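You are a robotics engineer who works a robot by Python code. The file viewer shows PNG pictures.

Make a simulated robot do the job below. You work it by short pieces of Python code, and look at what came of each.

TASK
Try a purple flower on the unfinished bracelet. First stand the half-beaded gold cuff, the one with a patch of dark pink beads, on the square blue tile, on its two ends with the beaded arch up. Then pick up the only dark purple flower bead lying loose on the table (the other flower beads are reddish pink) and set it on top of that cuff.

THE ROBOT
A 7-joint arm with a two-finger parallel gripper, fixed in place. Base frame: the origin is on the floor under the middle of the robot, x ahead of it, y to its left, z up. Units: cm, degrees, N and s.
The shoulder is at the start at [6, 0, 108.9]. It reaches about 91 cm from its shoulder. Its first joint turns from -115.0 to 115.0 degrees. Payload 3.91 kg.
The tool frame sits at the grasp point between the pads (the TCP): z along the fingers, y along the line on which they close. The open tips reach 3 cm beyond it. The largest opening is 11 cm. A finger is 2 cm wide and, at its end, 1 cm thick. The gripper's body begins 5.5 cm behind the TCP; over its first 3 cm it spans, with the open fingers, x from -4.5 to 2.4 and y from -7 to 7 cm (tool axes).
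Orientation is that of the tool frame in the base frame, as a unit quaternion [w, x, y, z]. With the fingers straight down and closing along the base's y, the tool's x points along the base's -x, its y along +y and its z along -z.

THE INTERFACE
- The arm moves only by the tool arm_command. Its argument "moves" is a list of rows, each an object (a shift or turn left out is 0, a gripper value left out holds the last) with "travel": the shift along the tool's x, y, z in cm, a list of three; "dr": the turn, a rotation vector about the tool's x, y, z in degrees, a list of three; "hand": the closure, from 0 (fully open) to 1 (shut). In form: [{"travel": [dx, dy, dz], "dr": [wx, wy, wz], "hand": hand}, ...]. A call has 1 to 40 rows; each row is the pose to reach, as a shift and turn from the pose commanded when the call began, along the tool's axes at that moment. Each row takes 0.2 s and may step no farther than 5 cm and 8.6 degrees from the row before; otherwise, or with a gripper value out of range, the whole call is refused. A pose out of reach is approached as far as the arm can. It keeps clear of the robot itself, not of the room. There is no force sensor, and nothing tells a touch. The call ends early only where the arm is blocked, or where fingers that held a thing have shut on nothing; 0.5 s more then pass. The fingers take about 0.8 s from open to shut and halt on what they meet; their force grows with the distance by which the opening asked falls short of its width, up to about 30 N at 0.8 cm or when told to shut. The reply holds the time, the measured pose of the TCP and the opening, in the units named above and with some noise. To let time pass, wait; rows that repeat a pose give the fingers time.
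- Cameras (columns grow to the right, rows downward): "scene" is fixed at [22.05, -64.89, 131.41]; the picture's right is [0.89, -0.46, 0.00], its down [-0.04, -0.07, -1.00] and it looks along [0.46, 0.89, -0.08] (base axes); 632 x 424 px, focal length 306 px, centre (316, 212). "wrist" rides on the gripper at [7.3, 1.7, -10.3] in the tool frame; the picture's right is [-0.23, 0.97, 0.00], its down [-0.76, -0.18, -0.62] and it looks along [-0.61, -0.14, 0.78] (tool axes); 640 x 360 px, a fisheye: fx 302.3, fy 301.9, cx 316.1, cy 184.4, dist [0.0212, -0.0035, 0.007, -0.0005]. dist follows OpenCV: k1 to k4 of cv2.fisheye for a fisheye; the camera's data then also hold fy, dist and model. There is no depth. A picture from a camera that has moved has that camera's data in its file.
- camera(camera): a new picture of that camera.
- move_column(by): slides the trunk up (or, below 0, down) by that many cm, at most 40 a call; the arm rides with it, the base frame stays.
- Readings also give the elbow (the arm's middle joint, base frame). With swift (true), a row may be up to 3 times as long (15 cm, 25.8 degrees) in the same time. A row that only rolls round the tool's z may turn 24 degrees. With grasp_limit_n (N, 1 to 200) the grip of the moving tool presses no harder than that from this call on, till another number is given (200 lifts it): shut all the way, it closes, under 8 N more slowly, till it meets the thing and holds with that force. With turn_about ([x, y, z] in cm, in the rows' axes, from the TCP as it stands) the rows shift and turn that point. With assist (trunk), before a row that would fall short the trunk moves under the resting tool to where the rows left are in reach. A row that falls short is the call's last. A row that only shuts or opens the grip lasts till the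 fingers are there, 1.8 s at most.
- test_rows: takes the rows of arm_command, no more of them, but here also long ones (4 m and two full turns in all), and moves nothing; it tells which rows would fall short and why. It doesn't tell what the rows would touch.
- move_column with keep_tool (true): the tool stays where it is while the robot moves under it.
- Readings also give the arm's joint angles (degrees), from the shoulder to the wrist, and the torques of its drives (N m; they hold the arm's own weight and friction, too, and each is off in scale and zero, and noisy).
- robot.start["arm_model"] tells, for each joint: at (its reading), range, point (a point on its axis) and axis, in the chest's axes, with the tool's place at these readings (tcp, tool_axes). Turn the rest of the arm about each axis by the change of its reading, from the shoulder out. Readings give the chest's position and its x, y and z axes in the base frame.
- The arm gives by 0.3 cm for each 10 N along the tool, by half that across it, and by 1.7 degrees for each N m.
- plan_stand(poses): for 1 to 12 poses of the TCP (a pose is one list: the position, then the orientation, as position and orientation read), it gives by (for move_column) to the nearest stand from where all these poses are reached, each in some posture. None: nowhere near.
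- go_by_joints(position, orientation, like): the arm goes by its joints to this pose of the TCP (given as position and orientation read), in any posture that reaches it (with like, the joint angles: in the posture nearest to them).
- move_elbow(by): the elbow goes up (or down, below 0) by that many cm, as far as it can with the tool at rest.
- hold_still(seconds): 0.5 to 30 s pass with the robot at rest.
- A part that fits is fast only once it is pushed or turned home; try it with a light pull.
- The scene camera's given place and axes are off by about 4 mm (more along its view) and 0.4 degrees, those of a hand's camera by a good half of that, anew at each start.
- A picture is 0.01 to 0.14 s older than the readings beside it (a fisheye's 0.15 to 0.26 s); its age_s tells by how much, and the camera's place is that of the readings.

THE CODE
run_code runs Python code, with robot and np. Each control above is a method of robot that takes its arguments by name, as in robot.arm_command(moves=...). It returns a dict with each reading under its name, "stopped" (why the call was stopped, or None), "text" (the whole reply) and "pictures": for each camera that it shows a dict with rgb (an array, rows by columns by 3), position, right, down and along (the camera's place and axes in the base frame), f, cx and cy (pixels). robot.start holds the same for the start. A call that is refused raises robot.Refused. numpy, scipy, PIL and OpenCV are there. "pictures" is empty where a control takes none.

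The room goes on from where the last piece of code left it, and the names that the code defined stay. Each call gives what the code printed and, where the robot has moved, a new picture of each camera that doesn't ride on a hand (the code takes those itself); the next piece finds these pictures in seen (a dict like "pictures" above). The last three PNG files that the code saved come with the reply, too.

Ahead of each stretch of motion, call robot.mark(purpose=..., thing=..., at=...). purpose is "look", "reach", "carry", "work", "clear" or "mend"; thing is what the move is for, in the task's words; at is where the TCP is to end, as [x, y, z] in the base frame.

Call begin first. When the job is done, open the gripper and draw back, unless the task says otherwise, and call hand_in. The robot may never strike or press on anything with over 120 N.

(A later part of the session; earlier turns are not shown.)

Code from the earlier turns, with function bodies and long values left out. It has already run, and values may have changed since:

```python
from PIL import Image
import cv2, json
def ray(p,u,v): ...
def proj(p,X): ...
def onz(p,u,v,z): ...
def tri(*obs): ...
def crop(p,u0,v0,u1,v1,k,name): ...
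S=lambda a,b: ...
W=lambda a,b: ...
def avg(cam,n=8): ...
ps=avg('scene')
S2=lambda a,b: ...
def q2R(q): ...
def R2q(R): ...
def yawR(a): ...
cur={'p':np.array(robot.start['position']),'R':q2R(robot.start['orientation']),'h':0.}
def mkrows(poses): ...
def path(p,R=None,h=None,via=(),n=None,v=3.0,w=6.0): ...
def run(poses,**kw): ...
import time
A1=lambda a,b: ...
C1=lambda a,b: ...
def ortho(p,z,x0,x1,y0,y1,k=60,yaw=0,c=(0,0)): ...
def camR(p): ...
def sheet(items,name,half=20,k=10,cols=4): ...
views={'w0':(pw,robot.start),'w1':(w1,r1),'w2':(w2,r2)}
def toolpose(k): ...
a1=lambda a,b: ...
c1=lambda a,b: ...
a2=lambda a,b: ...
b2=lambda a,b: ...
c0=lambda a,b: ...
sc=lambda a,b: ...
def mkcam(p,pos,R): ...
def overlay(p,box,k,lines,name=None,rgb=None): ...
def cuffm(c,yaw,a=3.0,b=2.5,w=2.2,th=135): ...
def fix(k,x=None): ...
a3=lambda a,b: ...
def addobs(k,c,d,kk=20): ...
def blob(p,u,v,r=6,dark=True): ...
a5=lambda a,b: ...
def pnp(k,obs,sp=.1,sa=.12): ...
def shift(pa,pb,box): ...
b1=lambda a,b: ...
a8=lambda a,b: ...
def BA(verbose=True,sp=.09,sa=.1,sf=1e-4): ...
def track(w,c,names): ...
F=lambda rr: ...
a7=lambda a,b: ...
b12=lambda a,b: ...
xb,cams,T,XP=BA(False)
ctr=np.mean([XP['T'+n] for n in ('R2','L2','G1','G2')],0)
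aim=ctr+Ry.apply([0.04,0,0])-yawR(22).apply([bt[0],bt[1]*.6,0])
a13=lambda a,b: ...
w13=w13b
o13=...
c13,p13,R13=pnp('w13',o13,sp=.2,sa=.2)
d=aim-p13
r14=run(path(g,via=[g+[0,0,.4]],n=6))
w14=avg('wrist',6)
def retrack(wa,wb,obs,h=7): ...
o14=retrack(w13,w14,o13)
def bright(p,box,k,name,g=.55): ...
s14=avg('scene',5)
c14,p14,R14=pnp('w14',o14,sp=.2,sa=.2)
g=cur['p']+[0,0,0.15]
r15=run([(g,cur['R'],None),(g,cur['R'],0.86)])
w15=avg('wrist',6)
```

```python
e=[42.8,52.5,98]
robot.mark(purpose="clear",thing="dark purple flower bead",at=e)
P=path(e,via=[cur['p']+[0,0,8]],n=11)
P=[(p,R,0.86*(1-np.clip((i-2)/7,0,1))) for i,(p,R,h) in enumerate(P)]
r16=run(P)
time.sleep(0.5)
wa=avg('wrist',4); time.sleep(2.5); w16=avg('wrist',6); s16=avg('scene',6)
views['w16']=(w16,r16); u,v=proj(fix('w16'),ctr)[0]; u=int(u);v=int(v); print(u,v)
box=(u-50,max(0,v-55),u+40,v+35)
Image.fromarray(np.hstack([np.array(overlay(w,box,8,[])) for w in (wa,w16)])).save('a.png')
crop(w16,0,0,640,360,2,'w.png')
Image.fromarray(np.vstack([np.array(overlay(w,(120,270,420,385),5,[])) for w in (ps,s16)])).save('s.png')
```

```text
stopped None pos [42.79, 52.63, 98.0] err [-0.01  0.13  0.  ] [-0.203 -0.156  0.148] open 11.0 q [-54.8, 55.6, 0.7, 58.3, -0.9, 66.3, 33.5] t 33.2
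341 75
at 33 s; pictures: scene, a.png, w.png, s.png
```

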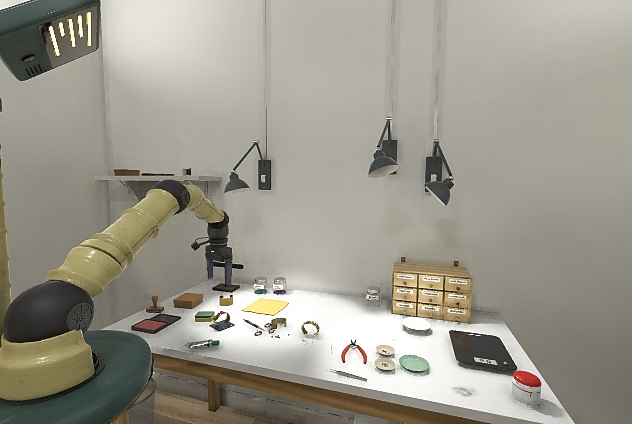

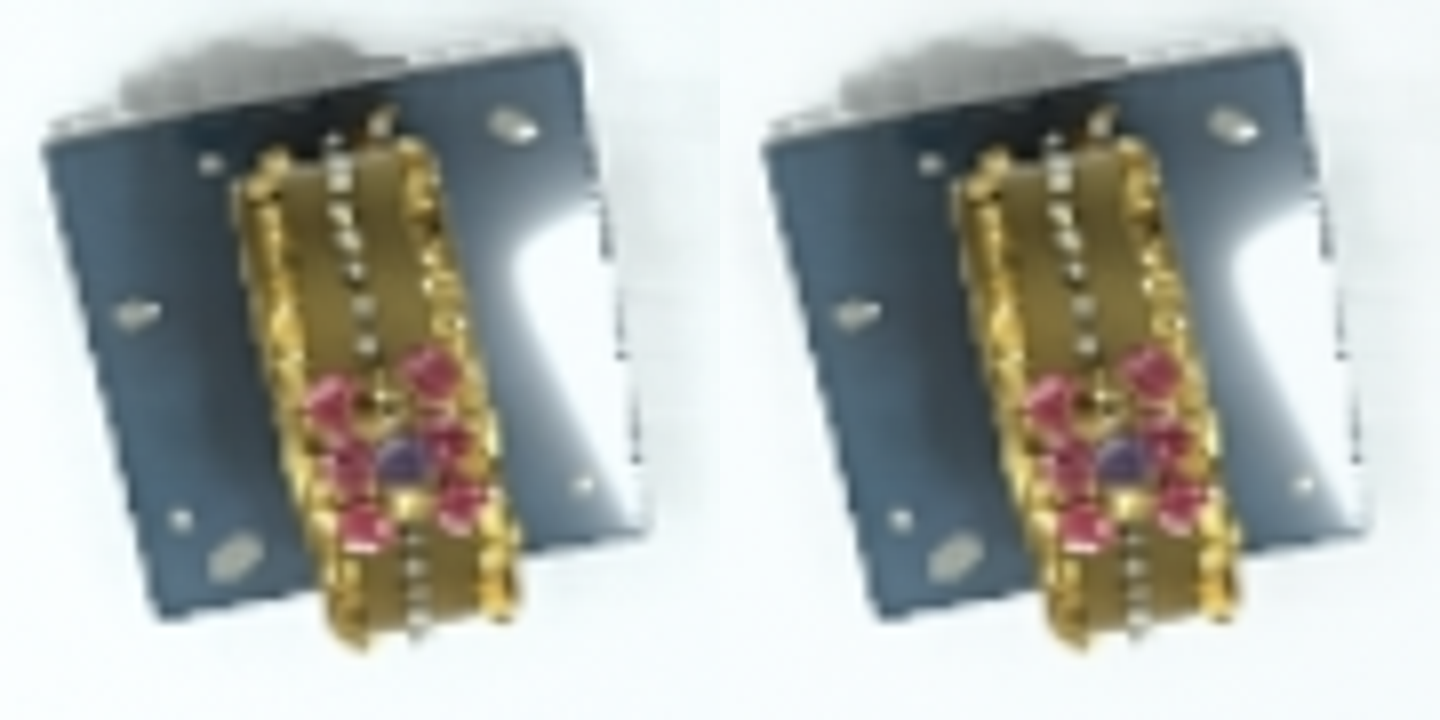

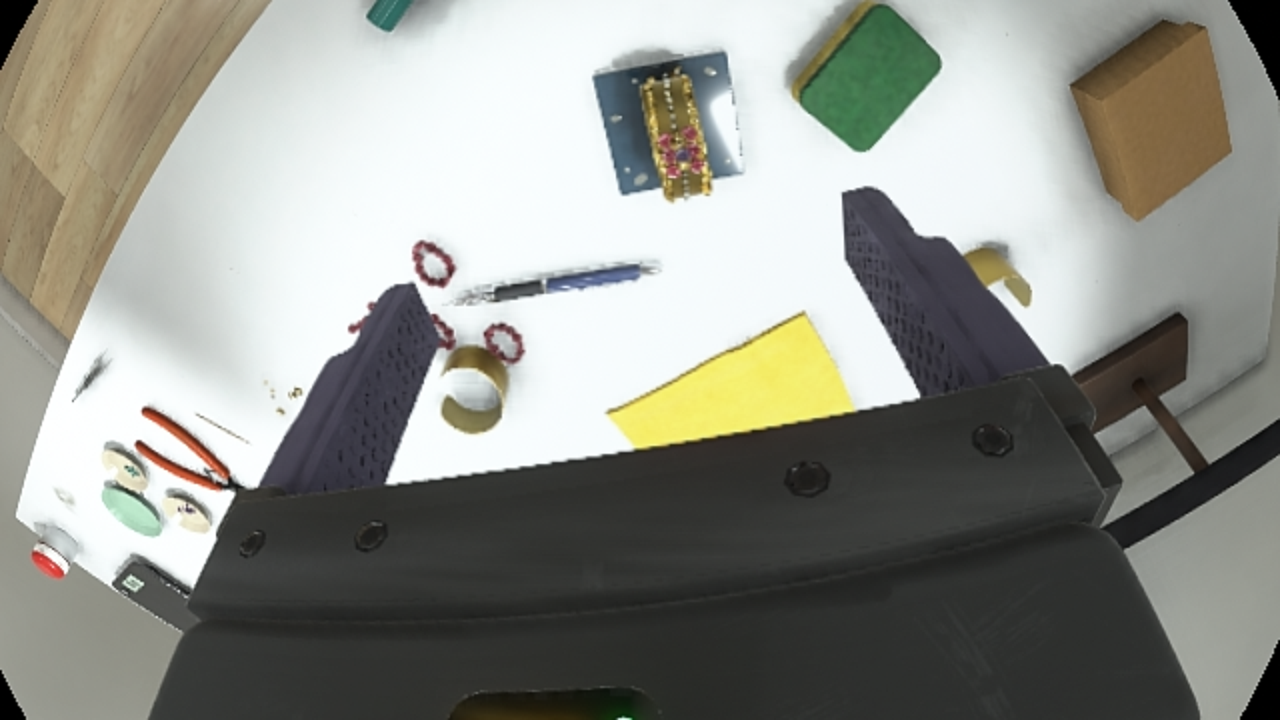

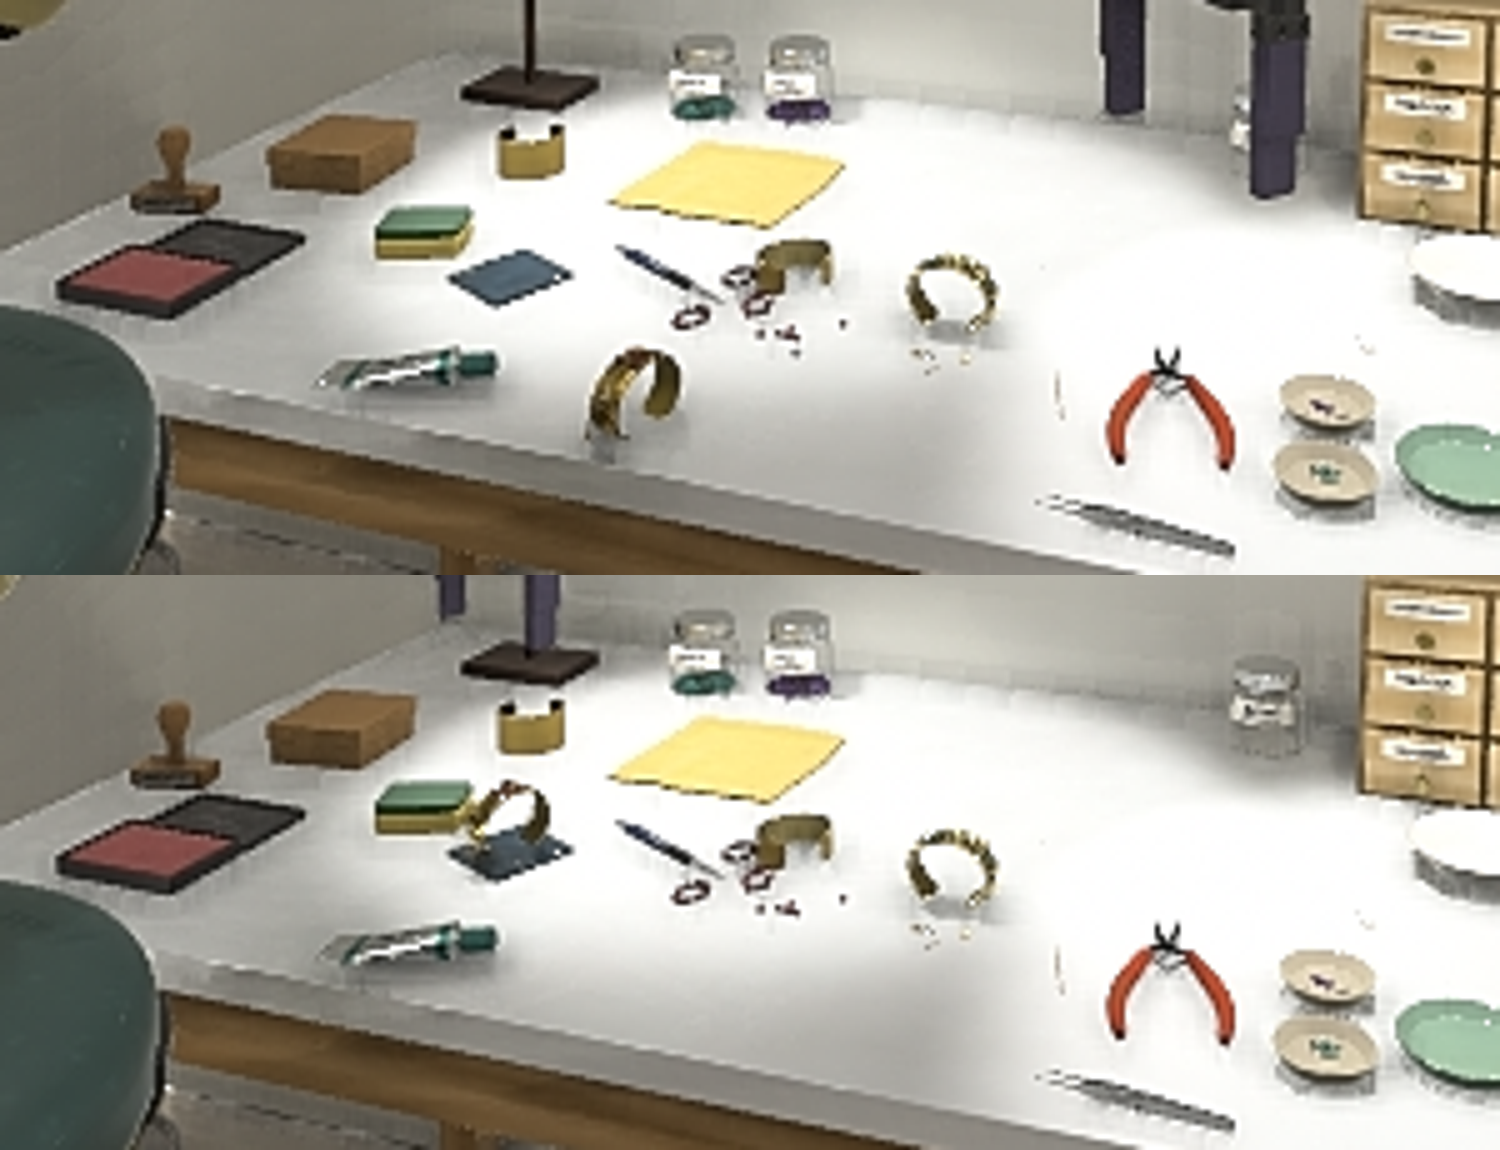

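Request:
hand_in()

```text
Handed in.
```

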